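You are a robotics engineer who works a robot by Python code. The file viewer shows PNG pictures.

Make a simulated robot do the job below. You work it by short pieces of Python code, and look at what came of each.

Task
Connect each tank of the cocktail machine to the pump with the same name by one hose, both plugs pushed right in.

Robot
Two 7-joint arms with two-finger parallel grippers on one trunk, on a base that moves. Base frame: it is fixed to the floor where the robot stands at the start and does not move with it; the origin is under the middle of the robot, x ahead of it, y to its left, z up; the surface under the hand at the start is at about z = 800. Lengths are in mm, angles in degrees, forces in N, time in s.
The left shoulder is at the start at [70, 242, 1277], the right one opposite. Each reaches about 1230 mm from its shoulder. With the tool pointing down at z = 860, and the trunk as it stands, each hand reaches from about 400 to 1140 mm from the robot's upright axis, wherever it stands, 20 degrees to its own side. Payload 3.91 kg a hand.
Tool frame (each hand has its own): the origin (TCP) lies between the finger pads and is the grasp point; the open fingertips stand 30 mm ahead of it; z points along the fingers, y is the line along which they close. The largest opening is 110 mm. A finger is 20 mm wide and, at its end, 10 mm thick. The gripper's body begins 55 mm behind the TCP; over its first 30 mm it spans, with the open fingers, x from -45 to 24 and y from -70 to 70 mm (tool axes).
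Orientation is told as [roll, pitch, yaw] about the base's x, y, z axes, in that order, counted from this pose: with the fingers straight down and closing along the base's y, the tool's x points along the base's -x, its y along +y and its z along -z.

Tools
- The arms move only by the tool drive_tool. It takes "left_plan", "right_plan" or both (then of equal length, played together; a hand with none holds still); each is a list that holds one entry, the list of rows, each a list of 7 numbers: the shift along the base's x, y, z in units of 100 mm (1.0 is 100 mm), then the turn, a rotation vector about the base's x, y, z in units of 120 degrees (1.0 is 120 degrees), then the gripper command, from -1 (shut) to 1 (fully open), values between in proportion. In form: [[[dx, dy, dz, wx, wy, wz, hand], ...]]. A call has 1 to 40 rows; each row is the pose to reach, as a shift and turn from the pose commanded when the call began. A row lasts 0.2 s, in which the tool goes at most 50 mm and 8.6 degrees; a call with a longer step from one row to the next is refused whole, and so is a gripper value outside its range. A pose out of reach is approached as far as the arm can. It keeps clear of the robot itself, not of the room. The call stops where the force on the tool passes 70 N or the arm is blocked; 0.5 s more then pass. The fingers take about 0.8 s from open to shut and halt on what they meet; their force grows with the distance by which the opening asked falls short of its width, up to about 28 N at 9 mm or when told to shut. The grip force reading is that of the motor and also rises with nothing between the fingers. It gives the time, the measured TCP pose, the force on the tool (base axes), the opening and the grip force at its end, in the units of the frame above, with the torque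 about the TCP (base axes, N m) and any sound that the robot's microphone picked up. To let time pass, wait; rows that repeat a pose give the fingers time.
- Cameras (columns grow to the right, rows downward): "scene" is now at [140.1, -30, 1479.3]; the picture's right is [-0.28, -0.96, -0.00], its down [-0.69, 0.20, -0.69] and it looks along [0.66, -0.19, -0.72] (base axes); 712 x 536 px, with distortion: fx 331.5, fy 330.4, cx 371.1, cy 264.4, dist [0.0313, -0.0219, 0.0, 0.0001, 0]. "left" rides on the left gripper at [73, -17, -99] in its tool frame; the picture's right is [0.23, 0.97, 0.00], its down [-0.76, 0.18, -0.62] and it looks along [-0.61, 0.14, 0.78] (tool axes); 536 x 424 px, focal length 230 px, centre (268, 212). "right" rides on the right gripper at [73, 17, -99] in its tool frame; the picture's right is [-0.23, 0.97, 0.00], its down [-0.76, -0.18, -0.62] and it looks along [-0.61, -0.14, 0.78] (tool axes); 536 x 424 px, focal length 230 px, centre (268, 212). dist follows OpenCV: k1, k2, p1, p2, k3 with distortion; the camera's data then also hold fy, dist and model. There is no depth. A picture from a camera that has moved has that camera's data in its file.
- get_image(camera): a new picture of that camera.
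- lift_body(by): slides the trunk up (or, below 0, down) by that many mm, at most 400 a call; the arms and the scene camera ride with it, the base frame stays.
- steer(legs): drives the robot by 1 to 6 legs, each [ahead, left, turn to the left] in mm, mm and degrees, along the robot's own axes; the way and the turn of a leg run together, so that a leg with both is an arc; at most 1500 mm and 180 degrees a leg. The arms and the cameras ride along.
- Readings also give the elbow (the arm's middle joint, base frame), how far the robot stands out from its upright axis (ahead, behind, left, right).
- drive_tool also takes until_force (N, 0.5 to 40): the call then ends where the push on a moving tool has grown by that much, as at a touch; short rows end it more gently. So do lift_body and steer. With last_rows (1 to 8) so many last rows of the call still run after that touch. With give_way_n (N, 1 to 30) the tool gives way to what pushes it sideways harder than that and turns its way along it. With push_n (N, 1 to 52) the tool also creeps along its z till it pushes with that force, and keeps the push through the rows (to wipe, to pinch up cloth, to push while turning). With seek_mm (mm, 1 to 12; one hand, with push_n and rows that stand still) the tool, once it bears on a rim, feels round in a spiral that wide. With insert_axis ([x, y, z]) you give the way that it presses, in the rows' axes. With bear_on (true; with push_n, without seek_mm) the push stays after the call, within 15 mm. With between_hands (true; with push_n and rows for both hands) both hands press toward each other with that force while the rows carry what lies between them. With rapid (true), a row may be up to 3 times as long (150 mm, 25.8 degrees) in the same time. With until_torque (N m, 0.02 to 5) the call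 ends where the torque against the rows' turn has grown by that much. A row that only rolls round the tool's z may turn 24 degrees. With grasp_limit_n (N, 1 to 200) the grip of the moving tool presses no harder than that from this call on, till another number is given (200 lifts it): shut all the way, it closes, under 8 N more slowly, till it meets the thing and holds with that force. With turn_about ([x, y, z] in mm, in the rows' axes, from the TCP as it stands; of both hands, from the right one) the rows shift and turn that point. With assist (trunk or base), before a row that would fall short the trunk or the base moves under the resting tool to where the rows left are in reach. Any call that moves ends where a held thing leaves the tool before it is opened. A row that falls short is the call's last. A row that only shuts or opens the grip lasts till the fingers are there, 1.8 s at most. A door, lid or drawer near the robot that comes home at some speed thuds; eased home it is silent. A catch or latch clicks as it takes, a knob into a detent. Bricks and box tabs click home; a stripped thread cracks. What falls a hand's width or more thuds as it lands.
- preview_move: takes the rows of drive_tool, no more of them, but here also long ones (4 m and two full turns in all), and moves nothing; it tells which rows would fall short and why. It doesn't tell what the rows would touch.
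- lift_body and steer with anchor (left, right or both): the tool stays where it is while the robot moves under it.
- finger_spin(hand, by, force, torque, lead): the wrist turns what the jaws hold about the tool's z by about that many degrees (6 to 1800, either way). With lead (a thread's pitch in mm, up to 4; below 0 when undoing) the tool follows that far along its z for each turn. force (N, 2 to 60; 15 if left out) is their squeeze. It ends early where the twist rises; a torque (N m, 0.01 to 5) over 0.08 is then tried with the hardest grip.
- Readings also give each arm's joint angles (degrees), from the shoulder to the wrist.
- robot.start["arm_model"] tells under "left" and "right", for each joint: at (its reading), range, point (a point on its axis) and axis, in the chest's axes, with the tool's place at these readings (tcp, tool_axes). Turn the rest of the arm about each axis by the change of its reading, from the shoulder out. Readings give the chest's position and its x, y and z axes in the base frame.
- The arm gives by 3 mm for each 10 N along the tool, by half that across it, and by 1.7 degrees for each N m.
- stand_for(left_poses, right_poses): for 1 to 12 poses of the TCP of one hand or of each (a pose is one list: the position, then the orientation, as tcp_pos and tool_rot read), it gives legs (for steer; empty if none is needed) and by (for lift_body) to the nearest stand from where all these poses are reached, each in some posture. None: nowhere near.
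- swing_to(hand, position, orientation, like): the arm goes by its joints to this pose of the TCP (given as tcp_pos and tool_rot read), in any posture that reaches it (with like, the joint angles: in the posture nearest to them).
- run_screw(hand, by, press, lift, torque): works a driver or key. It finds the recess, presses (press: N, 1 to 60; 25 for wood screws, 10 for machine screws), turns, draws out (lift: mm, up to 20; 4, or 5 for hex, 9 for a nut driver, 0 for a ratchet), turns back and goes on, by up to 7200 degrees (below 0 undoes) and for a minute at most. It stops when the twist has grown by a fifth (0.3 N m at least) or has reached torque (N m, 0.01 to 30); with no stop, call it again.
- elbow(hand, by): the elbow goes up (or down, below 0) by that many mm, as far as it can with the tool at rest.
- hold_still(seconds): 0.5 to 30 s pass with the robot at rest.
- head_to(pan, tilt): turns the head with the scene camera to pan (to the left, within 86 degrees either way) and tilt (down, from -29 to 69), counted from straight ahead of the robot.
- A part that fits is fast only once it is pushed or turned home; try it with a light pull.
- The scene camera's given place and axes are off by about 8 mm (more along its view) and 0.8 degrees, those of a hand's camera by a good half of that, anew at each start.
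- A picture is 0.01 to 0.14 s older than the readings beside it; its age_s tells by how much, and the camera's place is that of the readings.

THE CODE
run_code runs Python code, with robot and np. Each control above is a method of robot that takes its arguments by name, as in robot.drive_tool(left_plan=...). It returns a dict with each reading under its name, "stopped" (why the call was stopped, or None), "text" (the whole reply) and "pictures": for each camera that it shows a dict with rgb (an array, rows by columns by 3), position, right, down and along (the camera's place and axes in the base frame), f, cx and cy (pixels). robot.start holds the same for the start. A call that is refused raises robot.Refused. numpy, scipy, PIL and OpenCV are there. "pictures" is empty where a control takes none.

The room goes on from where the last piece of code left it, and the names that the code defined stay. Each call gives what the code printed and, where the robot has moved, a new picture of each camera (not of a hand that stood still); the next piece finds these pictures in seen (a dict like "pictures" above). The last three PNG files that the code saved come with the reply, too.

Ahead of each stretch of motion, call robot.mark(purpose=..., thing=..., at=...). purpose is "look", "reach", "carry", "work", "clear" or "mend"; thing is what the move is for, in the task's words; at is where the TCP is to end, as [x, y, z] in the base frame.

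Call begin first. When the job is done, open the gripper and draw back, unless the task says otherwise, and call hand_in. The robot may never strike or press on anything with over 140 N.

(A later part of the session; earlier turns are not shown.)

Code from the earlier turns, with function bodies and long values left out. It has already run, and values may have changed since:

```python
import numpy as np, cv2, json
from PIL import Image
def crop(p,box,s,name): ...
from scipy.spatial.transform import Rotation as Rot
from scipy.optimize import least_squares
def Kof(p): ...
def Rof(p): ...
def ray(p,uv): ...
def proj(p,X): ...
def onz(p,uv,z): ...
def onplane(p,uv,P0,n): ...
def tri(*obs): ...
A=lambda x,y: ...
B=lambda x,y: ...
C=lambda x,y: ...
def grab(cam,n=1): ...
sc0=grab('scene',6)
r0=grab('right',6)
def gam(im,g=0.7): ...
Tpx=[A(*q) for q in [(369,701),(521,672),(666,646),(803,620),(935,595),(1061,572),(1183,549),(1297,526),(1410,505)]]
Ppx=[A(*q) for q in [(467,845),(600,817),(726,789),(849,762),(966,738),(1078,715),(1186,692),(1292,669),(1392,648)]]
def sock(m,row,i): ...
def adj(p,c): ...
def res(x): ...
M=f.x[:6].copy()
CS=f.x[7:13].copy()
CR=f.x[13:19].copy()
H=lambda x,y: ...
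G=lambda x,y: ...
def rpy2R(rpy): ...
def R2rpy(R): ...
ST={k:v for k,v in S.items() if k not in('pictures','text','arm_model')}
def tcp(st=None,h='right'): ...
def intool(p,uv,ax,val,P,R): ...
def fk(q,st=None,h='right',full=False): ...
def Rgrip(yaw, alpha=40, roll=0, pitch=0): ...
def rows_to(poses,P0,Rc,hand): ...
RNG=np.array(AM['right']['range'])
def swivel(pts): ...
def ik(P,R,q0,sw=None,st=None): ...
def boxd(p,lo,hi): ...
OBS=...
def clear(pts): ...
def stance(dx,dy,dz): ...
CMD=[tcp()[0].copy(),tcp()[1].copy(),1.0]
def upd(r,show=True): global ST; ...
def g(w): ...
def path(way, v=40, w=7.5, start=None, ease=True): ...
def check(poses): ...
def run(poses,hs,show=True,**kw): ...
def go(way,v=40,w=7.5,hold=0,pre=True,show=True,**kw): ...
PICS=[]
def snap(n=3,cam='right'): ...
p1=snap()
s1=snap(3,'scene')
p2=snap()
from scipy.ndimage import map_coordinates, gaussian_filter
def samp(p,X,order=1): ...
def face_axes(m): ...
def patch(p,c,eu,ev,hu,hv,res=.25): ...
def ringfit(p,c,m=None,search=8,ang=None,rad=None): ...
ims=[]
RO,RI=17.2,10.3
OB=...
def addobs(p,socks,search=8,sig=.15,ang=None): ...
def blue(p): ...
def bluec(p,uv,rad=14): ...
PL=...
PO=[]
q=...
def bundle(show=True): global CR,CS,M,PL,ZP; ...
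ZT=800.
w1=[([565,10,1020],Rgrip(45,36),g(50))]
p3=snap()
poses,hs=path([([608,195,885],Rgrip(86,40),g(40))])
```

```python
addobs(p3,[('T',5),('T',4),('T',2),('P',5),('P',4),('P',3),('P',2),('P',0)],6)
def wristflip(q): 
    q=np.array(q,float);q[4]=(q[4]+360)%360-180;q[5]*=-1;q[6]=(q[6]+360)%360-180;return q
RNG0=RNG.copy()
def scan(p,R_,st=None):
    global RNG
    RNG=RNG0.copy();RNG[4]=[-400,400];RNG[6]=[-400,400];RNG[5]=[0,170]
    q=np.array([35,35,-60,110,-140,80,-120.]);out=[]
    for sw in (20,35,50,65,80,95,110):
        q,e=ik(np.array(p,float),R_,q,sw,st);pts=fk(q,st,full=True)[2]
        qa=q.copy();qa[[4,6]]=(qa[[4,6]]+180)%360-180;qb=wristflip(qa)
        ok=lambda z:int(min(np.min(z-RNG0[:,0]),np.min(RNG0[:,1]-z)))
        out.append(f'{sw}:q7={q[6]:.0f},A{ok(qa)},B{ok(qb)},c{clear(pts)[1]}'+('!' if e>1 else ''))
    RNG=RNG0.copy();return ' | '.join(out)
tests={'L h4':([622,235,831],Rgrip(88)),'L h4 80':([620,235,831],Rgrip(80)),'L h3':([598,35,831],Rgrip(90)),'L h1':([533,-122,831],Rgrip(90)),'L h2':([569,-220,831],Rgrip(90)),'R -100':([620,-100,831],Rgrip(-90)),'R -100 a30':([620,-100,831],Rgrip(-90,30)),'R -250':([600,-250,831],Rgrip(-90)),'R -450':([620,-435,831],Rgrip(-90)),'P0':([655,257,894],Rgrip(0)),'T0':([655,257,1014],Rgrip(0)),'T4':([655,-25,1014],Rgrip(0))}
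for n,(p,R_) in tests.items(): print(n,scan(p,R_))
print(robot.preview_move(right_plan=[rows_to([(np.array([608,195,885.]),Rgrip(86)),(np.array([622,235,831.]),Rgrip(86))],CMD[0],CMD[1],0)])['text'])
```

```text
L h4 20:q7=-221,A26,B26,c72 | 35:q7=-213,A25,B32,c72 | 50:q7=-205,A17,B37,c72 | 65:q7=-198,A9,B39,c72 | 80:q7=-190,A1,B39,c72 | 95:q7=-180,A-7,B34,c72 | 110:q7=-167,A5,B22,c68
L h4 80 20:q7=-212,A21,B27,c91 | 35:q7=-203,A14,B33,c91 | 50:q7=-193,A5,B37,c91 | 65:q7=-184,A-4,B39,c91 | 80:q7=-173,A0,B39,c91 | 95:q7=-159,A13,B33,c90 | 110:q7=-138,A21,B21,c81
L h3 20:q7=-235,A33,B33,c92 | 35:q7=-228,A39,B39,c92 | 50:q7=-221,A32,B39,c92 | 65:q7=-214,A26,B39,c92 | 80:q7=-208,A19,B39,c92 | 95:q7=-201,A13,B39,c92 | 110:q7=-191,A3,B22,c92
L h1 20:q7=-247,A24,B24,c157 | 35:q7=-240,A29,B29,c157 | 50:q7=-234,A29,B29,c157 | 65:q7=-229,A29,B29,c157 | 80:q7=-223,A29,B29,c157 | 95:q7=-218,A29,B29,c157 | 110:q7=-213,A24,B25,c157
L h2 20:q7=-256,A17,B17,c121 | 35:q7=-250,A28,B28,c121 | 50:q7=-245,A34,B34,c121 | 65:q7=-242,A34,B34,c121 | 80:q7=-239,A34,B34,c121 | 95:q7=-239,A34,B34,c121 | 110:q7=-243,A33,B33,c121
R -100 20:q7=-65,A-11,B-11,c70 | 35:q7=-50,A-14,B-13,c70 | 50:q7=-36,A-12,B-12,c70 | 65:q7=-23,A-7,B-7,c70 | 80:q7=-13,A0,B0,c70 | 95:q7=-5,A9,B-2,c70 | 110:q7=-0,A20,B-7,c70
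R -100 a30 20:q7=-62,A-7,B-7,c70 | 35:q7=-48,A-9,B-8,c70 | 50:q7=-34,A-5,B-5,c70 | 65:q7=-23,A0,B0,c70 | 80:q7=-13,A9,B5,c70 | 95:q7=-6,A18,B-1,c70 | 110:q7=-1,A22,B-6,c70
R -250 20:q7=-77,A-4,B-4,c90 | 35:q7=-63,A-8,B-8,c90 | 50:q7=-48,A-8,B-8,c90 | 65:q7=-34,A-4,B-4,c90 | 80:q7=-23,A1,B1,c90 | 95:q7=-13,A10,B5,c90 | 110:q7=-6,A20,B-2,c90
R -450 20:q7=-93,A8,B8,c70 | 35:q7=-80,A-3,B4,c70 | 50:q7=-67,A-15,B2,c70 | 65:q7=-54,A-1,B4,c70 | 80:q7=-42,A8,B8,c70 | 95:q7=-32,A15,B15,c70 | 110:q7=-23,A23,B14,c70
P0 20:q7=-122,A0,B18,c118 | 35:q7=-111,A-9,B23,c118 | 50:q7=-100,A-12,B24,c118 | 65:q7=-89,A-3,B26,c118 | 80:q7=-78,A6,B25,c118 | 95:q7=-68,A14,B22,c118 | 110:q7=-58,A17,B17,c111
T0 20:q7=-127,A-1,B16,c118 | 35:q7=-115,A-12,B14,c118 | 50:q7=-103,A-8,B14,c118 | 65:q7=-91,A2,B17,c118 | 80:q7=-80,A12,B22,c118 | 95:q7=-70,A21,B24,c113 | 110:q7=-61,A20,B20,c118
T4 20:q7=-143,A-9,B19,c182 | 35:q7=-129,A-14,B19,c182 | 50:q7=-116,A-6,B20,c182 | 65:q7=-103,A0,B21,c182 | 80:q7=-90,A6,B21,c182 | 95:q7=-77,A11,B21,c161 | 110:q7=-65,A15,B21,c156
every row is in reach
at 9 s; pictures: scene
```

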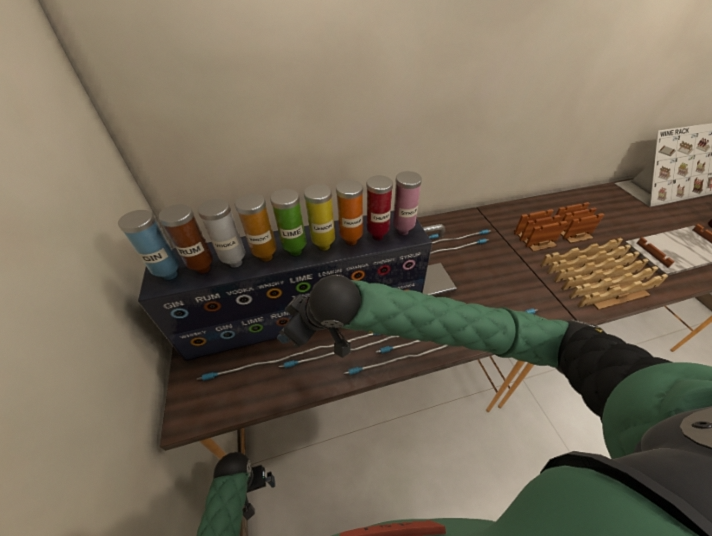

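```python
def handpts(P,R,w=40):
    L=[[x,y,30] for x in(-10,10) for y in(-w/2-10,w/2+10)]+[[x,y,z] for x in(-45,24) for y in(-52,52) for z in(-55,-105)]
    L+=[[73+dx,17+dy,-105+dz] for dx in(-15,30) for dy in(-25,25) for dz in(-25,18)]
    L+=[[52*np.cos(a),52*np.sin(a),-190] for a in np.arange(0,6.2,.78)]
    return P+np.array(L)@R.T
def hclear(P,R,w=40):
    X=handpts(P,R,w);d={k:boxd(X,*v).min() for k,v in OBS.items()};k=min(d,key=d.get);return k,int(d[k])
qn=np.array(ST['right_joint angles'])
tp,tR=np.array([575,150,960.]),Rgrip(82,40)
qb,e=ik(tp,tR,[40,20,-70,105,40,-55,-10],60);print(qb,e)
for t in np.linspace(0,1,11):
    q=qn+(qb-qn)*t;P_,R_,pts=fk(q,full=True);print(round(t,1),P_,hclear(P_,R_),clear(pts))
bundle();print(PL['h4L'])
```

```text
[ 44.4  26.9 -74.4 113.9  53.1 -58.3  -4.3] 2.7542969615549786e-13
0.0 [ 560.9   14.9 1024.1] ('mach', 89) ('tanks', 233)
0.1 [ 514.7   74.9 1033.5] ('mach', 117) ('tanks', 224)
0.2 [ 479.1  118.8 1068.7] ('mach', 149) ('tanks', 216)
0.3 [ 468.4  146.7 1117.2] ('mach', 158) ('tanks', 208)
0.4 [ 487.3  161.8 1161. ] ('tanks', 145) ('mach', 199)
0.5 [ 529.8  168.7 1183.5] ('mach', 129) ('mach', 189)
0.6 [ 580.9  171.4 1174.5] ('tanks', 65) ('mach', 179)
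0.7 [ 622.3  171.8 1134.3] ('tanks', 33) ('mach', 169)
0.8 [ 638.2  169.7 1073.3] ('mach', 19) ('mach', 160)
0.9 [ 621.3  163.2 1009. ] ('mach', 28) ('mach', 150)
1.0 [575. 150. 960.] ('mach', 63) ('mach', 141)
M [687.91 -19.46 871.58   0.46  69.9  120.1 ] [1.57 2.46 2.53 0.18 0.15 0.29] 
ZP 807.12804330972 2.653917886397179 
CS [ -2.17   1.16 -14.33   0.62   0.86  -0.3 ] 
CR [ 2.42 -2.43 -5.14  0.06  0.14  0.52] [1.99 2.3  1.42 0.07 0.16 0.1 ] 
rms 0.3703411766995969 0.5012512949233578
{-2: array([ 0.  ,  0.02, -0.02,  0.01,  0.02,  0.01]), -1: array([ 0.25,  0.1 , -0.06, -0.02,  0.02,  0.09]), 2: array([ 0.2 ,  0.04,  0.34, -0.01,  0.06, -0.04]), 1: array([-0.02, -0.  , -0.06,  0.01, -0.01, -0.02]), 3: array([-0.16, -0.16, -0.33,  0.02,  0.01,  0.01]), 0: array([-0.22, -0.04, -0.07,  0.02, -0.07, -0.02])}
[np.float64(620.7458314298838), np.float64(252.07868466751975)]
at 9 s; pictures: none, as the robot has not moved
```

```python
for tp,tR in [([520,150,980.],Rgrip(85,35)),([500,130,990.],Rgrip(88,35)),([480,120,1000.],Rgrip(90,30))]:
    tp=np.array(tp);qb,e=ik(tp,tR,[40,20,-70,105,40,-55,-10],60);o=[]
    for t in np.linspace(0,1,11):
        q=qn+(qb-qn)*t;P_,R_,pts=fk(q,full=True);o.append(hclear(P_,R_)[1])
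    print(tp,qb,o)
```

```text
[520. 150. 980.] [ 45.7  26.5 -76.6 120.   51.6 -66.   -0.2] [89, 122, 160, 175, 163, 156, 90, 66, 62, 76, 117]
[500. 130. 990.] [ 44.8  28.7 -75.6 123.3  53.4 -67.1  -3. ] [89, 124, 164, 180, 170, 163, 101, 77, 77, 94, 138]
[ 480.  120. 1000.] [ 45.8  28.3 -76.1 125.7  53.9 -73.6  -2.1] [89, 126, 168, 184, 174, 167, 108, 87, 95, 110, 157]
at 9 s; pictures: none, as the robot has not moved
```

```python
tp,tR=np.array([500,140,985.]),Rgrip(86,35)
qb,e=ik(tp,tR,[40,20,-70,105,40,-55,-10],60)
r=upd(robot.swing_to(hand='right',position=[float(x) for x in tp],orientation=[float(x) for x in R2rpy(tR)],like=[float(x) for x in qb]))
CMD[0],CMD[1]=tp.copy(),tR.copy()
p4=snap()
poses,hs=path([([612,200,880],Rgrip(87,40),g(44))]);print(check(poses))
crop(gam(p4['rgb']),(0,0,536,424),2,'a.png')
```

```text
t 15.2 stop None | P [501.5, 139.9, 984.8] [0.2, -35.1, 85.8] F [0.0, 0.5, 0.6] w 50.6 0.0
   q [44.6, 27.3, -76.3, 122.9, 50.8, -67.4, 0.2] sw 59 ('mach', 217) chest [8.0, 0.5, 1406.2]
(('mach', 84), array([ 44.,  20., -77., 100.,  58., -53., -17.]), np.float64(0.0))
at 15 s; pictures: scene, right, a.png
```

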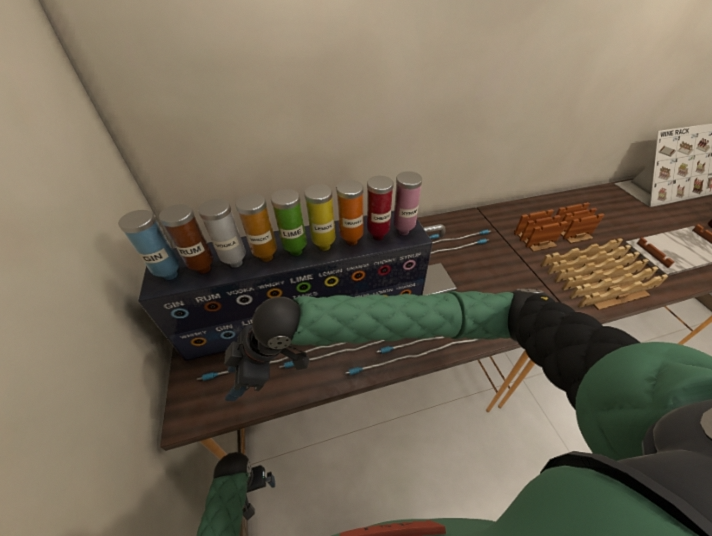

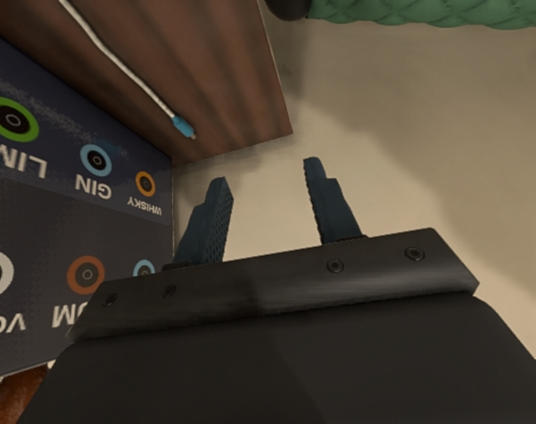

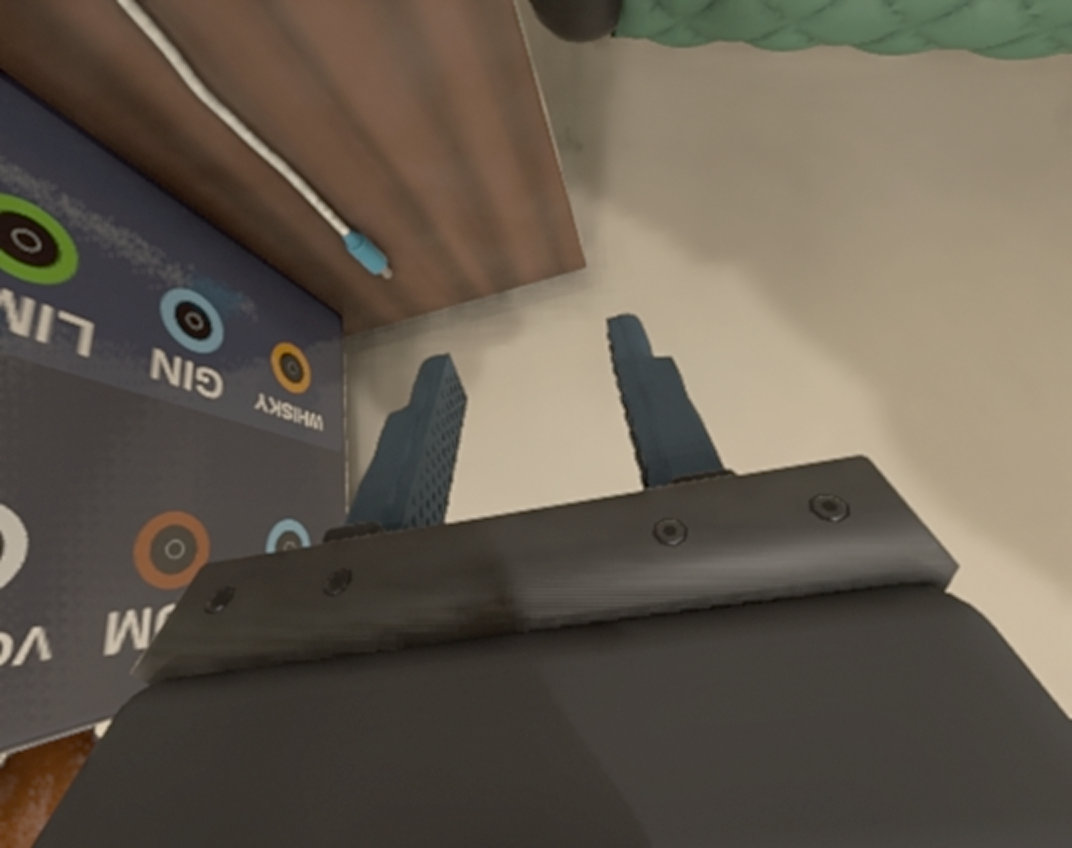

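```python
addobs(p4,[('P',0),('P',1),('T',1)],8)
bundle();print(PL['h4L'])
r=go([([614,215,868],Rgrip(87,40),g(44))]);p5=snap()
print('cam in tool',[np.round(p['R'].T@(p['position']-p['P']),1) for p in PICS if p['cam']=='right'])
q=adj(p5,CR)
ex,ey,ez=np.eye(3)
im=patch(q,np.array([*PL['h4L'],ZP]),-ey,-ex,50,30,.1);Image.fromarray(gam(im)).save('b.png')
crop(gam(p5['rgb']),(150,40,400,260),5,'a.png')
```

```text
M [687.02 -19.56 872.05   0.46  69.83 120.01] [1.15 1.54 2.39 0.17 0.14 0.28] 
ZP 807.6615944862806 2.5112344640014648 
CS [ -2.08   1.44 -14.48   0.62   0.87  -0.3 ] 
CR [ 2.68 -2.71 -5.72  0.07  0.13  0.52] [1.17 2.1  1.   0.07 0.16 0.09] 
rms 0.37157799423189003 0.4982824307519715
{-2: array([ 0.  ,  0.01, -0.05,  0.01,  0.02,  0.02]), -1: array([ 0.25,  0.06, -0.05, -0.02,  0.01,  0.08]), 2: array([ 0.18,  0.18,  0.29, -0.02,  0.06, -0.04]), 1: array([-0.02,  0.  , -0.03,  0.  , -0.01, -0.02]), 3: array([-0.05,  0.14, -0.41, -0.01,  0.02,  0.01]), 4: array([-0.09, -0.41,  0.08,  0.03, -0.01,  0.01]), 0: array([-0.22, -0.06, -0.04,  0.02, -0.08, -0.03])}
[np.float64(619.8996850305477), np.float64(251.72157634819925)]
t 17.1 stop None | P [613.3, 214.9, 869.1] [-0.2, -40.1, 87.2] F [-0.5, 0.4, 0.4] w 44.5 0.1
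   q [43.2, 18.5, -77.0, 98.3, 56.3, -52.6, -16.7] sw 58 ('mach', 88) chest [8.0, 0.9, 1405.8]
   + right joints allow a turn about the tool's z of [200.0, -310.0]
cam in tool [array([ 74.2,  16.8, -99.7]), array([ 74.7,  18.3, -99.5]), array([ 75.2,  18.2, -99.2]), array([  72.5,   19.2, -100.5]), array([ 73.9,  19. , -98.3])]
at 17 s; pictures: scene, right, b.png, a.png
```

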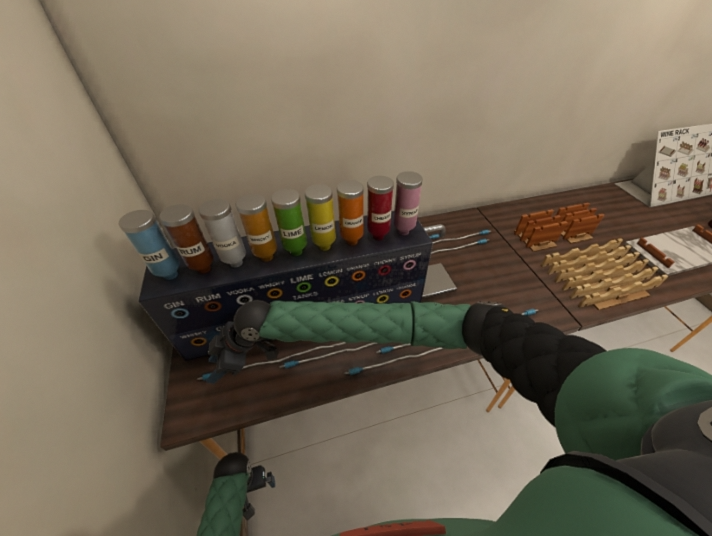

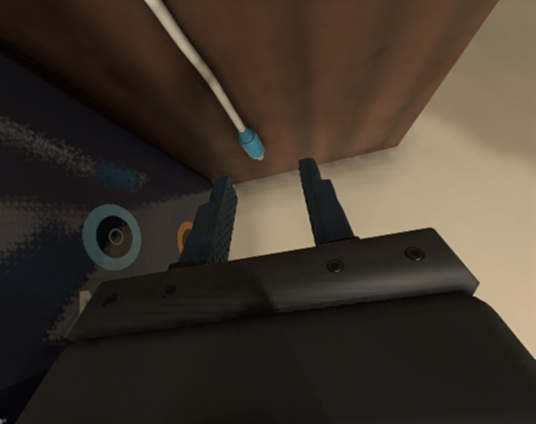

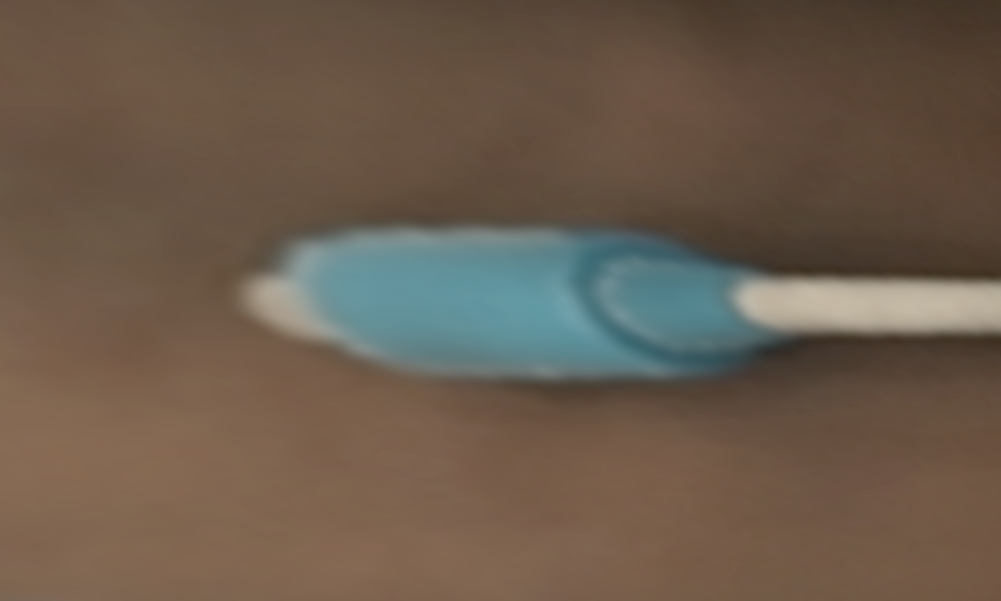

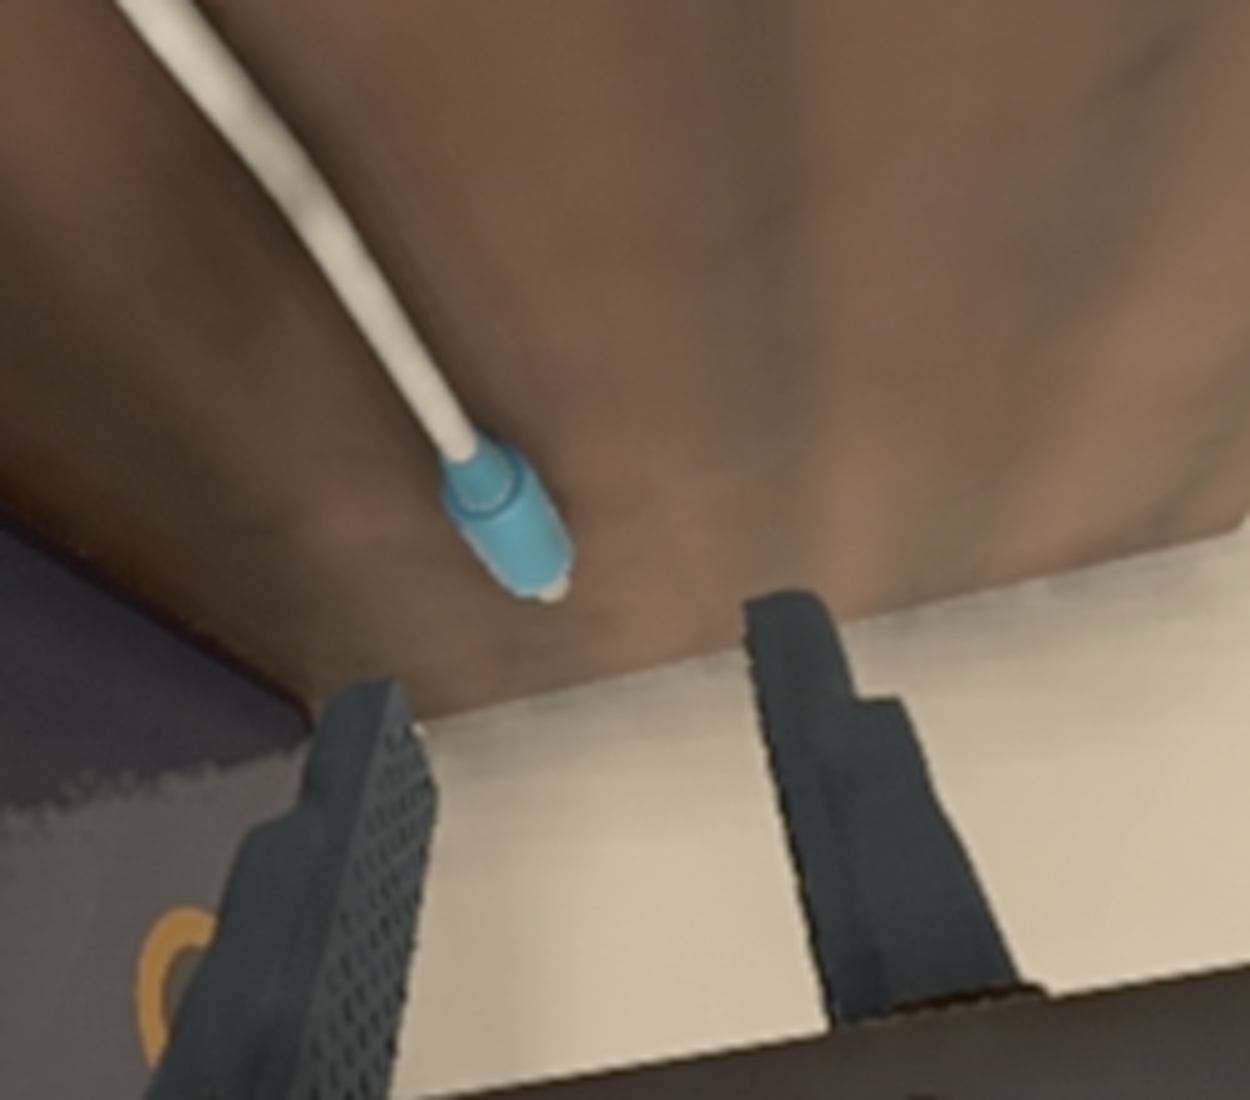

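```python
def sideview(p,c,d,hu=45,hv=18,res=.1):
    q=adj(p,CR);v=c-q['position'];e2=np.cross(d,v);e2/=np.linalg.norm(e2)
    im=gam(patch(q,c,d,e2,hu,hv,res)).copy()
    for k in range(-40,41,5):
        x=int((k+hu)/res);cv2.line(im,(x,0),(x,25 if k%10==0 else 12),(255,255,0),1)
    for k in range(-15,16,5):
        y=int((k+hv)/res);cv2.line(im,(0,y),(20,y),(255,255,0),1)
    return im
Image.fromarray(np.vstack([sideview(p2,np.array([*PL['h3R'],ZP]),-ey),sideview(p2,np.array([*PL['h4R'],ZP]),-ey),sideview(p3,np.array([*PL['h3L'],ZP]),ey)])).save('a.png')
def tile(p,box,s):
    x0,y0,x1,y1=box;return cv2.resize(gam(p['rgb'])[y0:y1,x0:x1],None,fx=s,fy=s,interpolation=cv2.INTER_CUBIC)
Image.fromarray(np.vstack([tile(p,(160,140,380,215),7) for p in (p1,p4,p5)])).save('b.png')
```

```text
at 17 s; pictures: a.png, b.png
```

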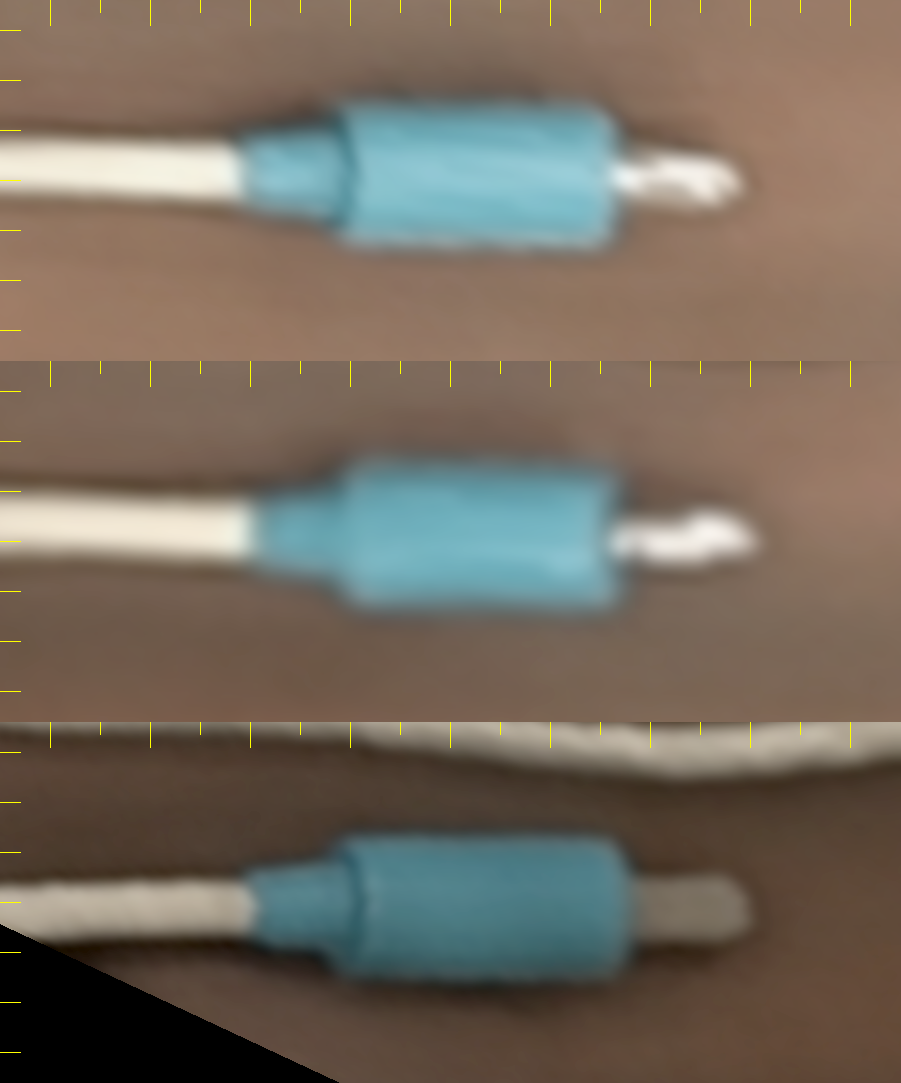

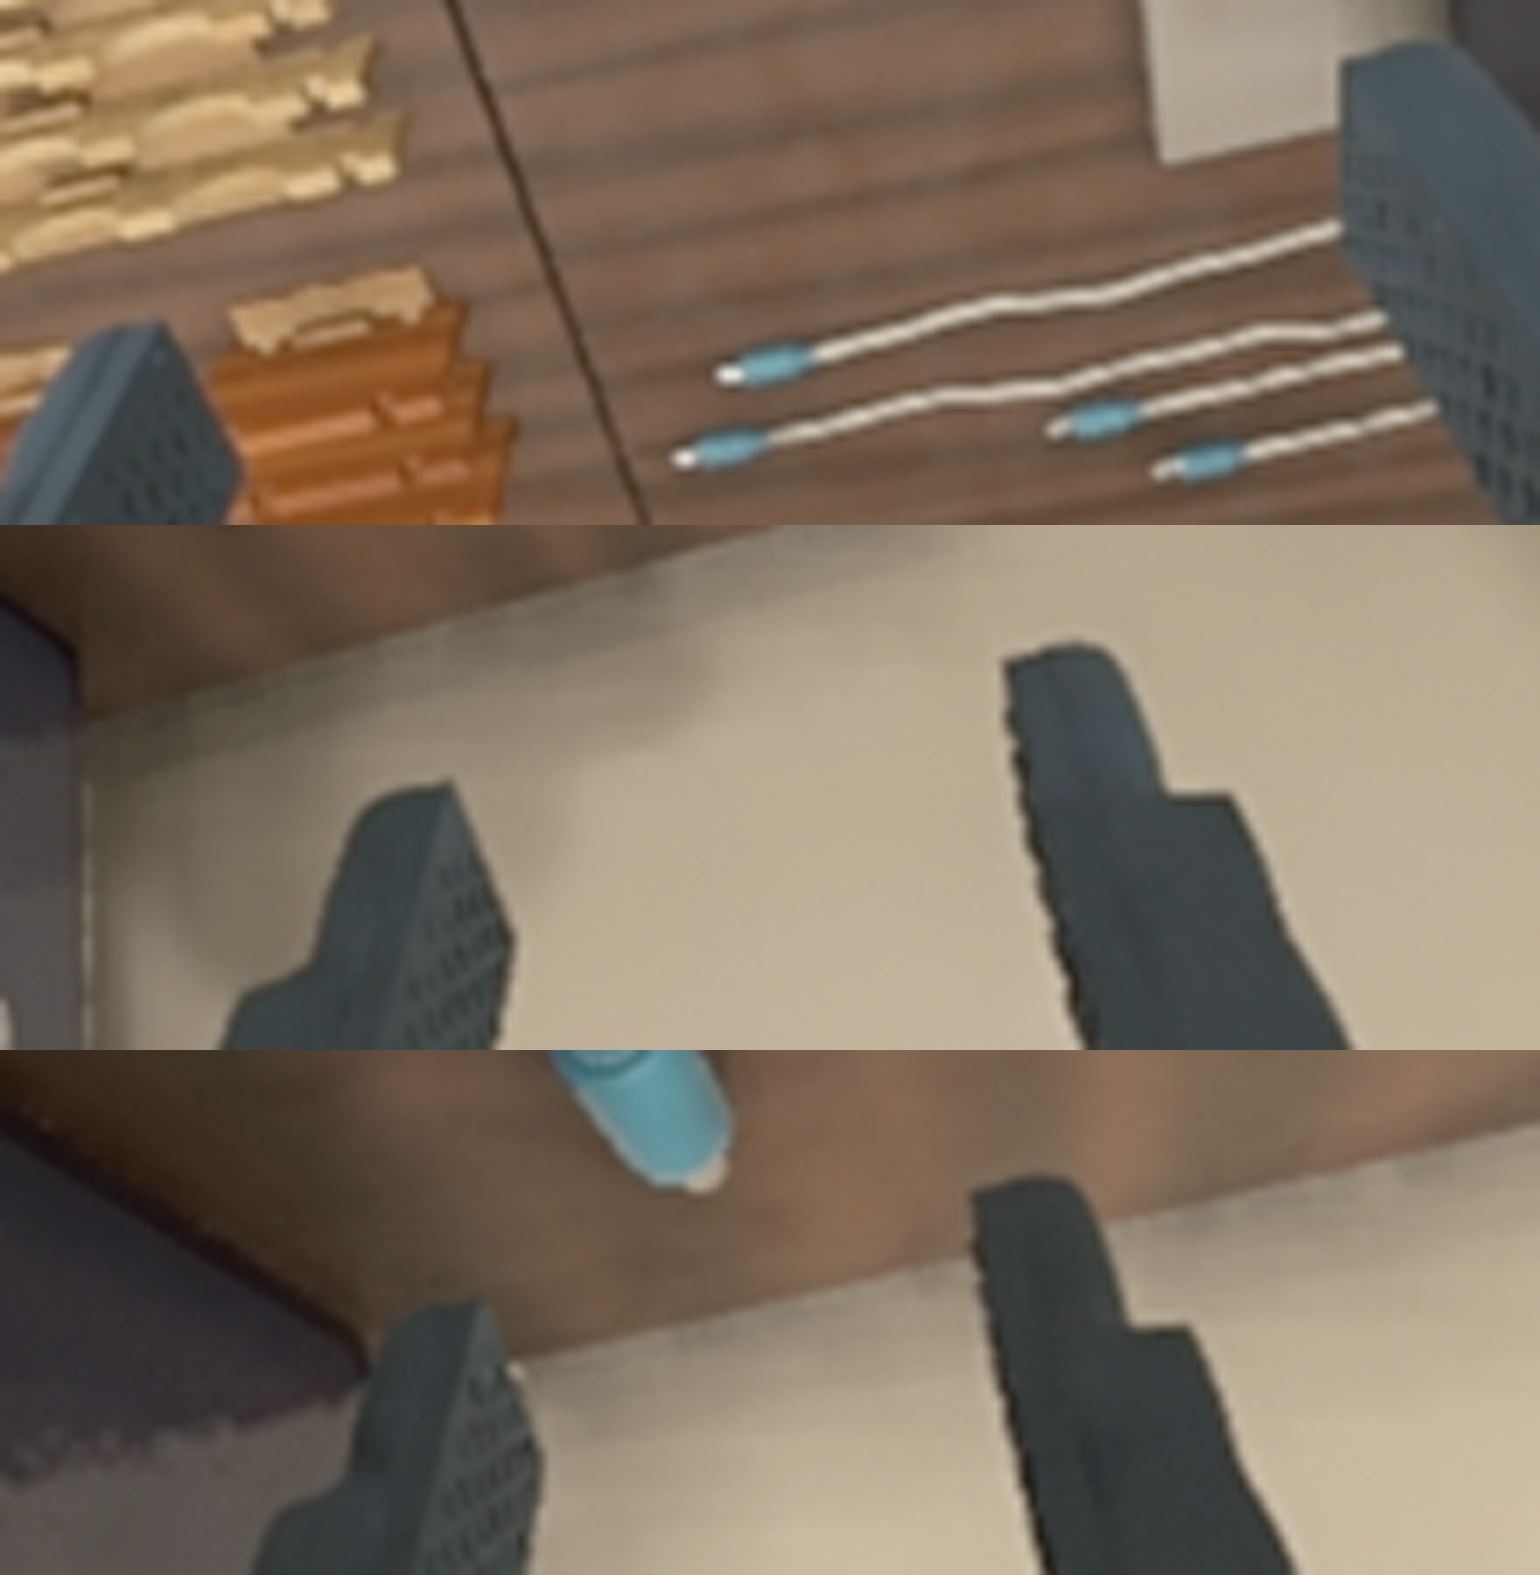

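```python
TT=lambda x,y,k:(160+(x+.5)/7-.5,140+(y-525*k+.5)/7-.5)
FO=[([10,-55,30],TT(161,320,0)),([-10,-55,30],TT(243,470,0)),([10,55,30],TT(1340,63,0)),([-10,55,30],TT(1340,250,0)),
    ([10,-25.3,30],TT(451,778,1)),([-10,-25.3,30],TT(517,935,1)),([10,25.3,30],TT(1002,661,1)),
    ([10,-22.25,30],TT(483,1298,2)),([-10,-22.25,30],TT(546,1455,2)),([10,22.25,30],TT(968,1192,2))]
hp=[p for p in PICS if p['cam']=='right']
Rn=Rot.from_matrix([Rof(p)@p['R'] for p in hp]).mean().as_matrix()
print([np.round(Rot.from_matrix(Rof(p)@p['R']@Rn.T).as_rotvec(degrees=True),2).tolist() for p in hp])
tn=np.mean([p['R'].T@(p['position']-p['P']) for p in hp],0)
camT0=dict(position=tn,right=Rn[0],down=Rn[1],along=Rn[2],f=230.5,cx=268.,cy=212.)
with np.printoptions(precision=2):
    print(tn,adj(camT0,CR)['position'],[proj(adj(camT0,CR),X)[0]-uv for X,uv in FO])
    f=least_squares(lambda c:np.r_[np.ravel([proj(adj(camT0,c),X)[0]-uv for X,uv in FO])/.3,(c[3:]-CR[3:])/.12],CR)
    print(f.x,adj(camT0,f.x)['position'],f.fun*.3)
CRf=f.x.copy()
```

```text
[[-0.02, -0.11, -0.15], [-0.04, 0.15, 0.01], [0.16, -0.02, 0.06], [-0.12, -0.1, 0.01], [0.03, 0.1, 0.07]]
[ 74.11  18.32 -99.46] [  79.04   22.23 -102.24] [array([-3.27,  3.87]), array([-2.21,  4.91]), array([-6.22,  4.49]), array([-5.3 ,  5.36]), array([-3.3 ,  4.42]), array([-2.69,  5.69]), array([-6.05,  4.56]), array([-3.49,  4.18]), array([-2.76,  5.58]), array([-5.98,  4.75])]
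[-0.48 -0.46 -3.45 -0.12  0.28  0.3 ] [  76.66   18.43 -101.87] [-0.47 -1.01  0.48  0.69 -0.09 -0.73  0.18  0.95  0.33 -0.55  0.7   1.42 -0.9  -0.56  0.22 -0.8   0.71  1.31 -0.93 -0.36 -0.48  0.37 -0.53]
at 17 s; pictures: none, as the robot has not moved
```

```python
addobs(p5,[('P',1)],8,.25)
def bundle(show=True,extra=None):
    global M,CS,CR,ZP,PL,CT,FW,FL
    pics={};[pics.setdefault(o[0]['id'],o[0]) for o in OB+PO];ids=list(pics);names=list(PL)
    FX=np.array([X for X,uv in FO],float);FU=np.array([uv for X,uv in FO]);n0=24
    def res(x,split=False):
        m=x[:6];zp=x[6];cs=x[7:13];cr=x[13:19];fw,fl=x[19:21];dt=x[21:24];pl=x[n0:n0+2*len(names)].reshape(-1,2);d=x[n0+2*len(names):].reshape(-1,6)
        Q={k:adj(pics[k],(cr if pics[k]['cam']=='right' else cs)+d[j]) for j,k in enumerate(ids)}
        o=[(proj(Q[p['id']],sock(m,row,i))[0]-uv)/s_ for p,row,i,uv,s_ in OB]
        o2=[(proj(Q[p['id']],[*pl[names.index(n)],zp])[0]-uv)/s_ for p,n,uv,s_ in PO]
        o3=(proj(adj(camT0,cr),FX*[fw/10,1,fl/30]-dt)-FU)/.35
        if split: return np.array(o),np.array(o2),o3,d
        return np.r_[np.ravel(o),np.ravel(o2),np.ravel(o3),(fw-10)/.5,(fl-30)/.5,dt/.7,cs[:3]/np.array([4,4,8]),cs[3:]/.5,cr[:3]/3,cr[3:]/.3,np.ravel(d/np.array([.5,.5,.5,.08,.08,.08]))]
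    x0=np.r_[M,ZP,CS,CR,10,30,0,0,0,np.ravel([PL[n] for n in names]),np.zeros(6*len(ids))]
    f=least_squares(res,x0,loss='soft_l1',f_scale=2,x_scale='jac',max_nfev=25)
    x=f.x;M=x[:6].copy();ZP=x[6];CS=x[7:13].copy();CR=x[13:19].copy();PL={n:list(x[n0+2*j:n0+2+2*j]) for j,n in enumerate(names)}
    FW,FL=x[19:21];CT=adj(camT0,CR);CT['position']=CT['position']+x[21:24]
    if show:
        with np.printoptions(precision=2):
            sd=np.sqrt(np.diag(np.linalg.inv(f.jac.T@f.jac)));o,o2,o3,d=res(x,True)
            print('M',M,sd[:6],'\nZP',ZP,sd[6],'\nCS',CS,'\nCR',CR,sd[13:19],'\nfing',x[19:24],CT['position'],'\nrms',np.sqrt((o**2).mean()),np.sqrt((o2**2).mean()),np.sqrt((o3**2).mean()));print(dict(zip(ids,d)))
bundle();print(PL['h4L'])
# plug model: s along axis from the front shoulder
PROF=[(0,6.3),(-.8,7),(-26.5,7),(-27.3,6.3)]; COL=[(-27.3,5.1),(-37,3.7)]; TIP=[(0,3.2),(11,3.2),(13.3,1.5)]
def circ(c,d,prof,n=24):
    a=np.cross(d,[0.1,.2,1.]);a/=np.linalg.norm(a);b=np.cross(d,a);th=np.linspace(0,2*np.pi,n,endpoint=False)
    return np.vstack([c+s_*d+r_*(np.cos(th)[:,None]*a+np.sin(th)[:,None]*b) for s_,r_ in prof])
def hull(q,X): return cv2.convexHull(proj(q,X).astype(np.float32))[:,0]
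def rend(q,parts,box,S_=8):
    x0,y0,x1,y1=box;im=np.zeros(((y1-y0)*S_,(x1-x0)*S_),np.uint8)
    for X,val in parts:
        cv2.fillConvexPoly(im,np.round((((hull(q,X)-[x0,y0])+.5)*S_-.5)*16).astype(np.int32),val,cv2.LINE_AA,4)
    return cv2.resize(im.astype(np.float32),(x1-x0,y1-y0),interpolation=cv2.INTER_AREA)/255
def dirv(yaw,pitch=0): 
    y,p_=np.radians(yaw),np.radians(pitch);return np.array([np.cos(y)*np.cos(p_),np.sin(y)*np.cos(p_),np.sin(p_)])
def overlay(p,q,c,d,box,s=12,name=None):
    x0,y0,x1,y1=box;im=tile(p,box,s).copy()
    for pr,col in((PROF,(255,0,0)),(COL,(255,255,0)),(TIP,(0,255,0))):
        cv2.polylines(im,[np.round((hull(q,circ(c,d,pr))-[x0,y0]+.5)*s-.5).astype(np.int32)],True,col,1)
    if name: Image.fromarray(im).save(name)
    return im
def cam(p): return adj(p,CR if p['cam']=='right' else CS)
from scipy.optimize import minimize
def plugfit(p,sh,yaw,z=None,name='a.png',q=None):
    z=ZP if z is None else z;q=q or cam(p);c=np.array([sh[0],sh[1],z]);d=dirv(yaw)
    uv=proj(q,circ(c,d,PROF+COL+TIP));mg=14
    box=(max(int(uv[:,0].min())-mg,0),max(int(uv[:,1].min())-mg,0),min(int(uv[:,0].max())+mg,p['rgb'].shape[1]),min(int(uv[:,1].max())+mg,p['rgb'].shape[0]))
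    x0,y0,x1,y1=box;im=p['rgb'][y0:y1,x0:x1].astype(float)
    b=(im[...,1]+im[...,2])/2-im[...,0];lo=np.median(b);hi=np.percentile(b[b>(lo+b.max())/2],40);obs=np.clip((b-lo)/(hi-lo),0,1);obs=np.clip((obs-.15)/.7,0,1)
    def model(x):
        c=np.array([x[0],x[1],z]);d=dirv(x[2]*2)
        parts=[(circ(c,d,PROF),255),(circ(c,d,COL),255)]
        if (q['position']-c+37*d)@d<0: parts.append((circ(c,d,[(-37,3),(-47,3)]),0))
        return rend(q,parts,box)
    x=np.array([sh[0],sh[1],yaw/2])
    for sg,st in((4,3),(1,.7)):
        o=gaussian_filter(obs,sg);r=minimize(lambda x:((gaussian_filter(model(x),np.hypot(sg,.5))-o)**2).sum(),x,method='Nelder-Mead',options=dict(initial_simplex=x+np.vstack([np.zeros(3),np.eye(3)*st]),xatol=.05,fatol=1e-3));x=r.x
    c=np.array([x[0],x[1],z]);overlay(p,q,c,dirv(x[2]*2),box,12,name)
    return c,x[2]*2,round(r.fun,2)
print(plugfit(p5,np.array(PL['h4L'])+[0,16.5],90))
print(plugfit(p4,np.array(PL['h4L'])+[0,16.5],90,name='b.png'))
print(plugfit(p3,np.array(PL['h4L'])+[0,16.5],90,name='c.png'))
```

```text
M [689.23 -19.07 873.13   0.57  70.03 120.25] [0.82 0.98 1.   0.09 0.11 0.21] 
ZP 808.5600060734979 1.1384990751368427 
CS [ -1.03  -0.64 -15.86   0.65   0.75  -0.37] 
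CR [ 1.36 -0.37 -4.89  0.03  0.25  0.47] [0.82 0.88 0.62 0.07 0.09 0.06] 
fing [ 9.26 29.65 -1.05 -2.06  0.72] [  76.     18.35 -102.33] 
rms 0.38434200275552177 0.5105781408321134 1.1128719149635005
{-2: array([0.  , 0.01, 0.06, 0.  , 0.02, 0.01]), -1: array([ 0.31,  0.3 , -0.13, -0.05,  0.04,  0.11]), 2: array([ 0.51,  0.21,  0.31, -0.01,  0.06, -0.03]), 1: array([-0.02, -0.02, -0.1 ,  0.01, -0.01, -0.02]), 3: array([ 0.29, -0.29, -0.39,  0.03,  0.03,  0.03]), 4: array([-0.2 , -0.96, -0.31,  0.08, -0.04,  0.05]), 5: array([-0.11,  0.18, -0.09, -0.01, -0.01, -0.01]), 0: array([-0.21,  0.06, -0.13, -0.01, -0.06, -0.01])}
[np.float64(621.4316443699064), np.float64(252.8498402546398)]
(array([621.7, 263.5, 808.6]), np.float64(89.22375621194942), np.float64(10.52))
(array([621.4, 268.9, 808.6]), np.float64(90.5096574002437), np.float64(3.06))
(array([621.3, 266.1, 808.6]), np.float64(91.53853232512722), np.float64(0.5))
at 17 s; pictures: a.png, b.png, c.png
```

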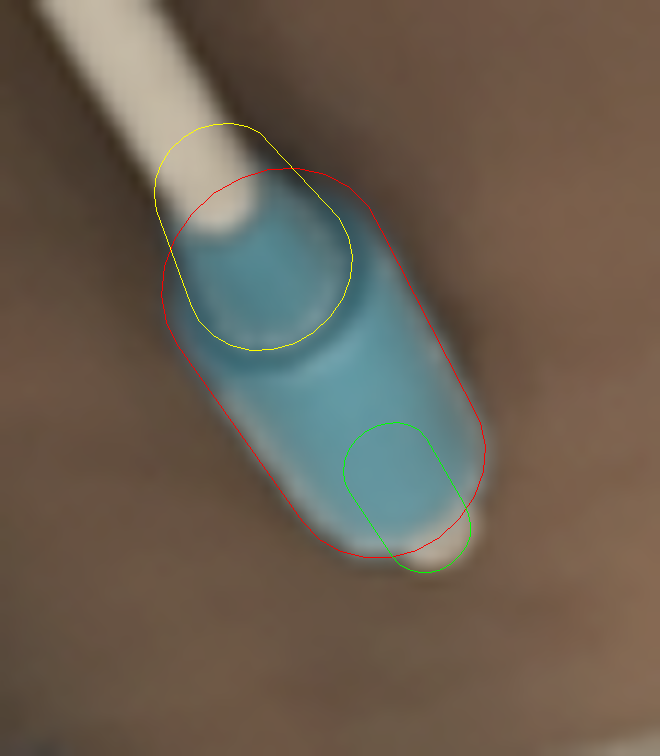

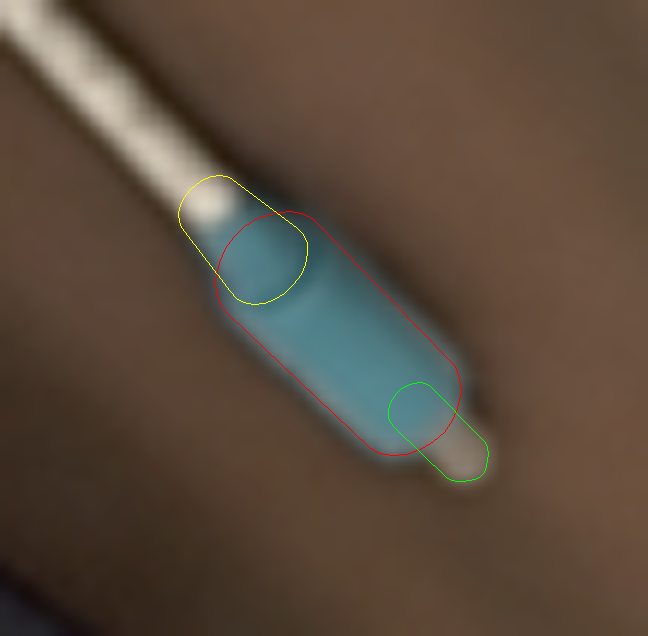

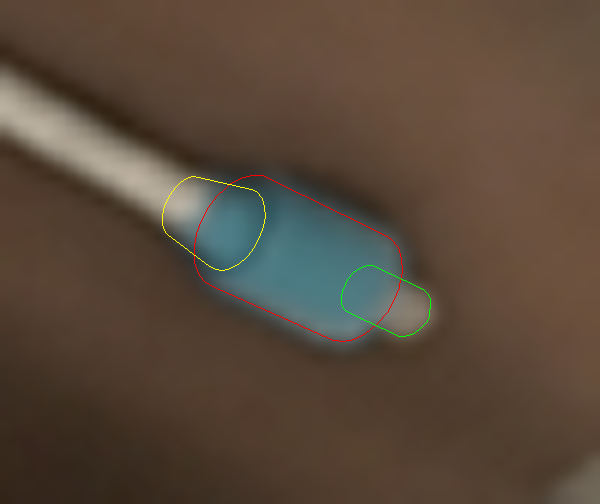

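```python
robot.mark(purpose='reach',thing='left plug of the WHISKY hose',at=[621,237,831])
Rg=Rgrip(89,40)
r=go([([621.3,236,842],Rg,g(34)),([621.3,237,824],Rg,g(34))],v=8,until_force=3)
print(r['text'])
p6=snap();print(p6['R'].T@(p6['position']-p6['P']))
crop(gam(p6['rgb']),(190,100,350,240),8,'a.png')
```

```text
t 19.9 stop stopped in row 8 (right hand): the force on the tool changed by as much as was asked; the commanded pose now lies on the row's line, as far along as the tool got | P [620.8, 237.3, 828.6] [0.3, -40.0, 89.1] F [-1.3, -0.1, 1.4] w 33.8 0.0
   q [43.1, 15.5, -78.7, 91.7, 59.1, -49.9, -22.1] sw 58 ('mach', 73) chest [8.3, 1.4, 1405.8]
   + right joints allow a turn about the tool's z of [200.0, -330.0]
   + stopped in row 8 (right hand) the force on the tool changed by as much as was asked; the commanded pose now lies on the row's line, as far along as the tool got
t: 19.9
left_tcp_pos: [442.0, 242.6, 446.4]
left_tool_rot: [0.0, 0.1, 0.0]
left_contact_force: [0.3, -0.5, -0.6]
left_wrist_torque: [-0.02, -0.02, 0.0]
left_grip_width: 110.0
left_grasp_force: 0.1
left_joint angles: [-11.9, 5.1, -6.7, 79.2, 3.8, -66.5, 6.1]
left_elbow: [-4.6, 287.1, 869.7]
right_tcp_pos: [620.8, 237.3, 828.6]
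right_tool_rot: [0.3, -40.0, 89.1]
right_contact_force: [-1.3, -0.1, 1.4]
right_wrist_torque: [0.09, 0.0, -0.03]
right_grip_width: 33.8
right_grasp_force: 0.0
right_joint angles: [43.1, 15.5, -78.7, 91.7, 59.1, -49.9, -22.1]
right_elbow: [433.8, -354.8, 1024.5]
right joints allow a turn about the tool's z of: [200.0, -330.0]
trunk travel left (down, up): [-851.0, 89.0]
robot x, y, heading: [2.4, 0.1, 0.1]
stands out: [682.0, 270.0, 354.0, 432.0]
chest position: [8.3, 1.4, 1405.8]
chest axes: [[1.0, 0.0, -0.0061], [0.0, 1.0, -0.0009], [0.0061, 0.0009, 1.0]]
head pan, tilt: [-16.1, 46.0]
stopped in row 8 (right hand): the force on the tool changed by as much as was asked; the commanded pose now lies on the row's line, as far along as the tool got
[  71.7   18.7 -100.3]
at 20 s; pictures: scene, right, a.png
```

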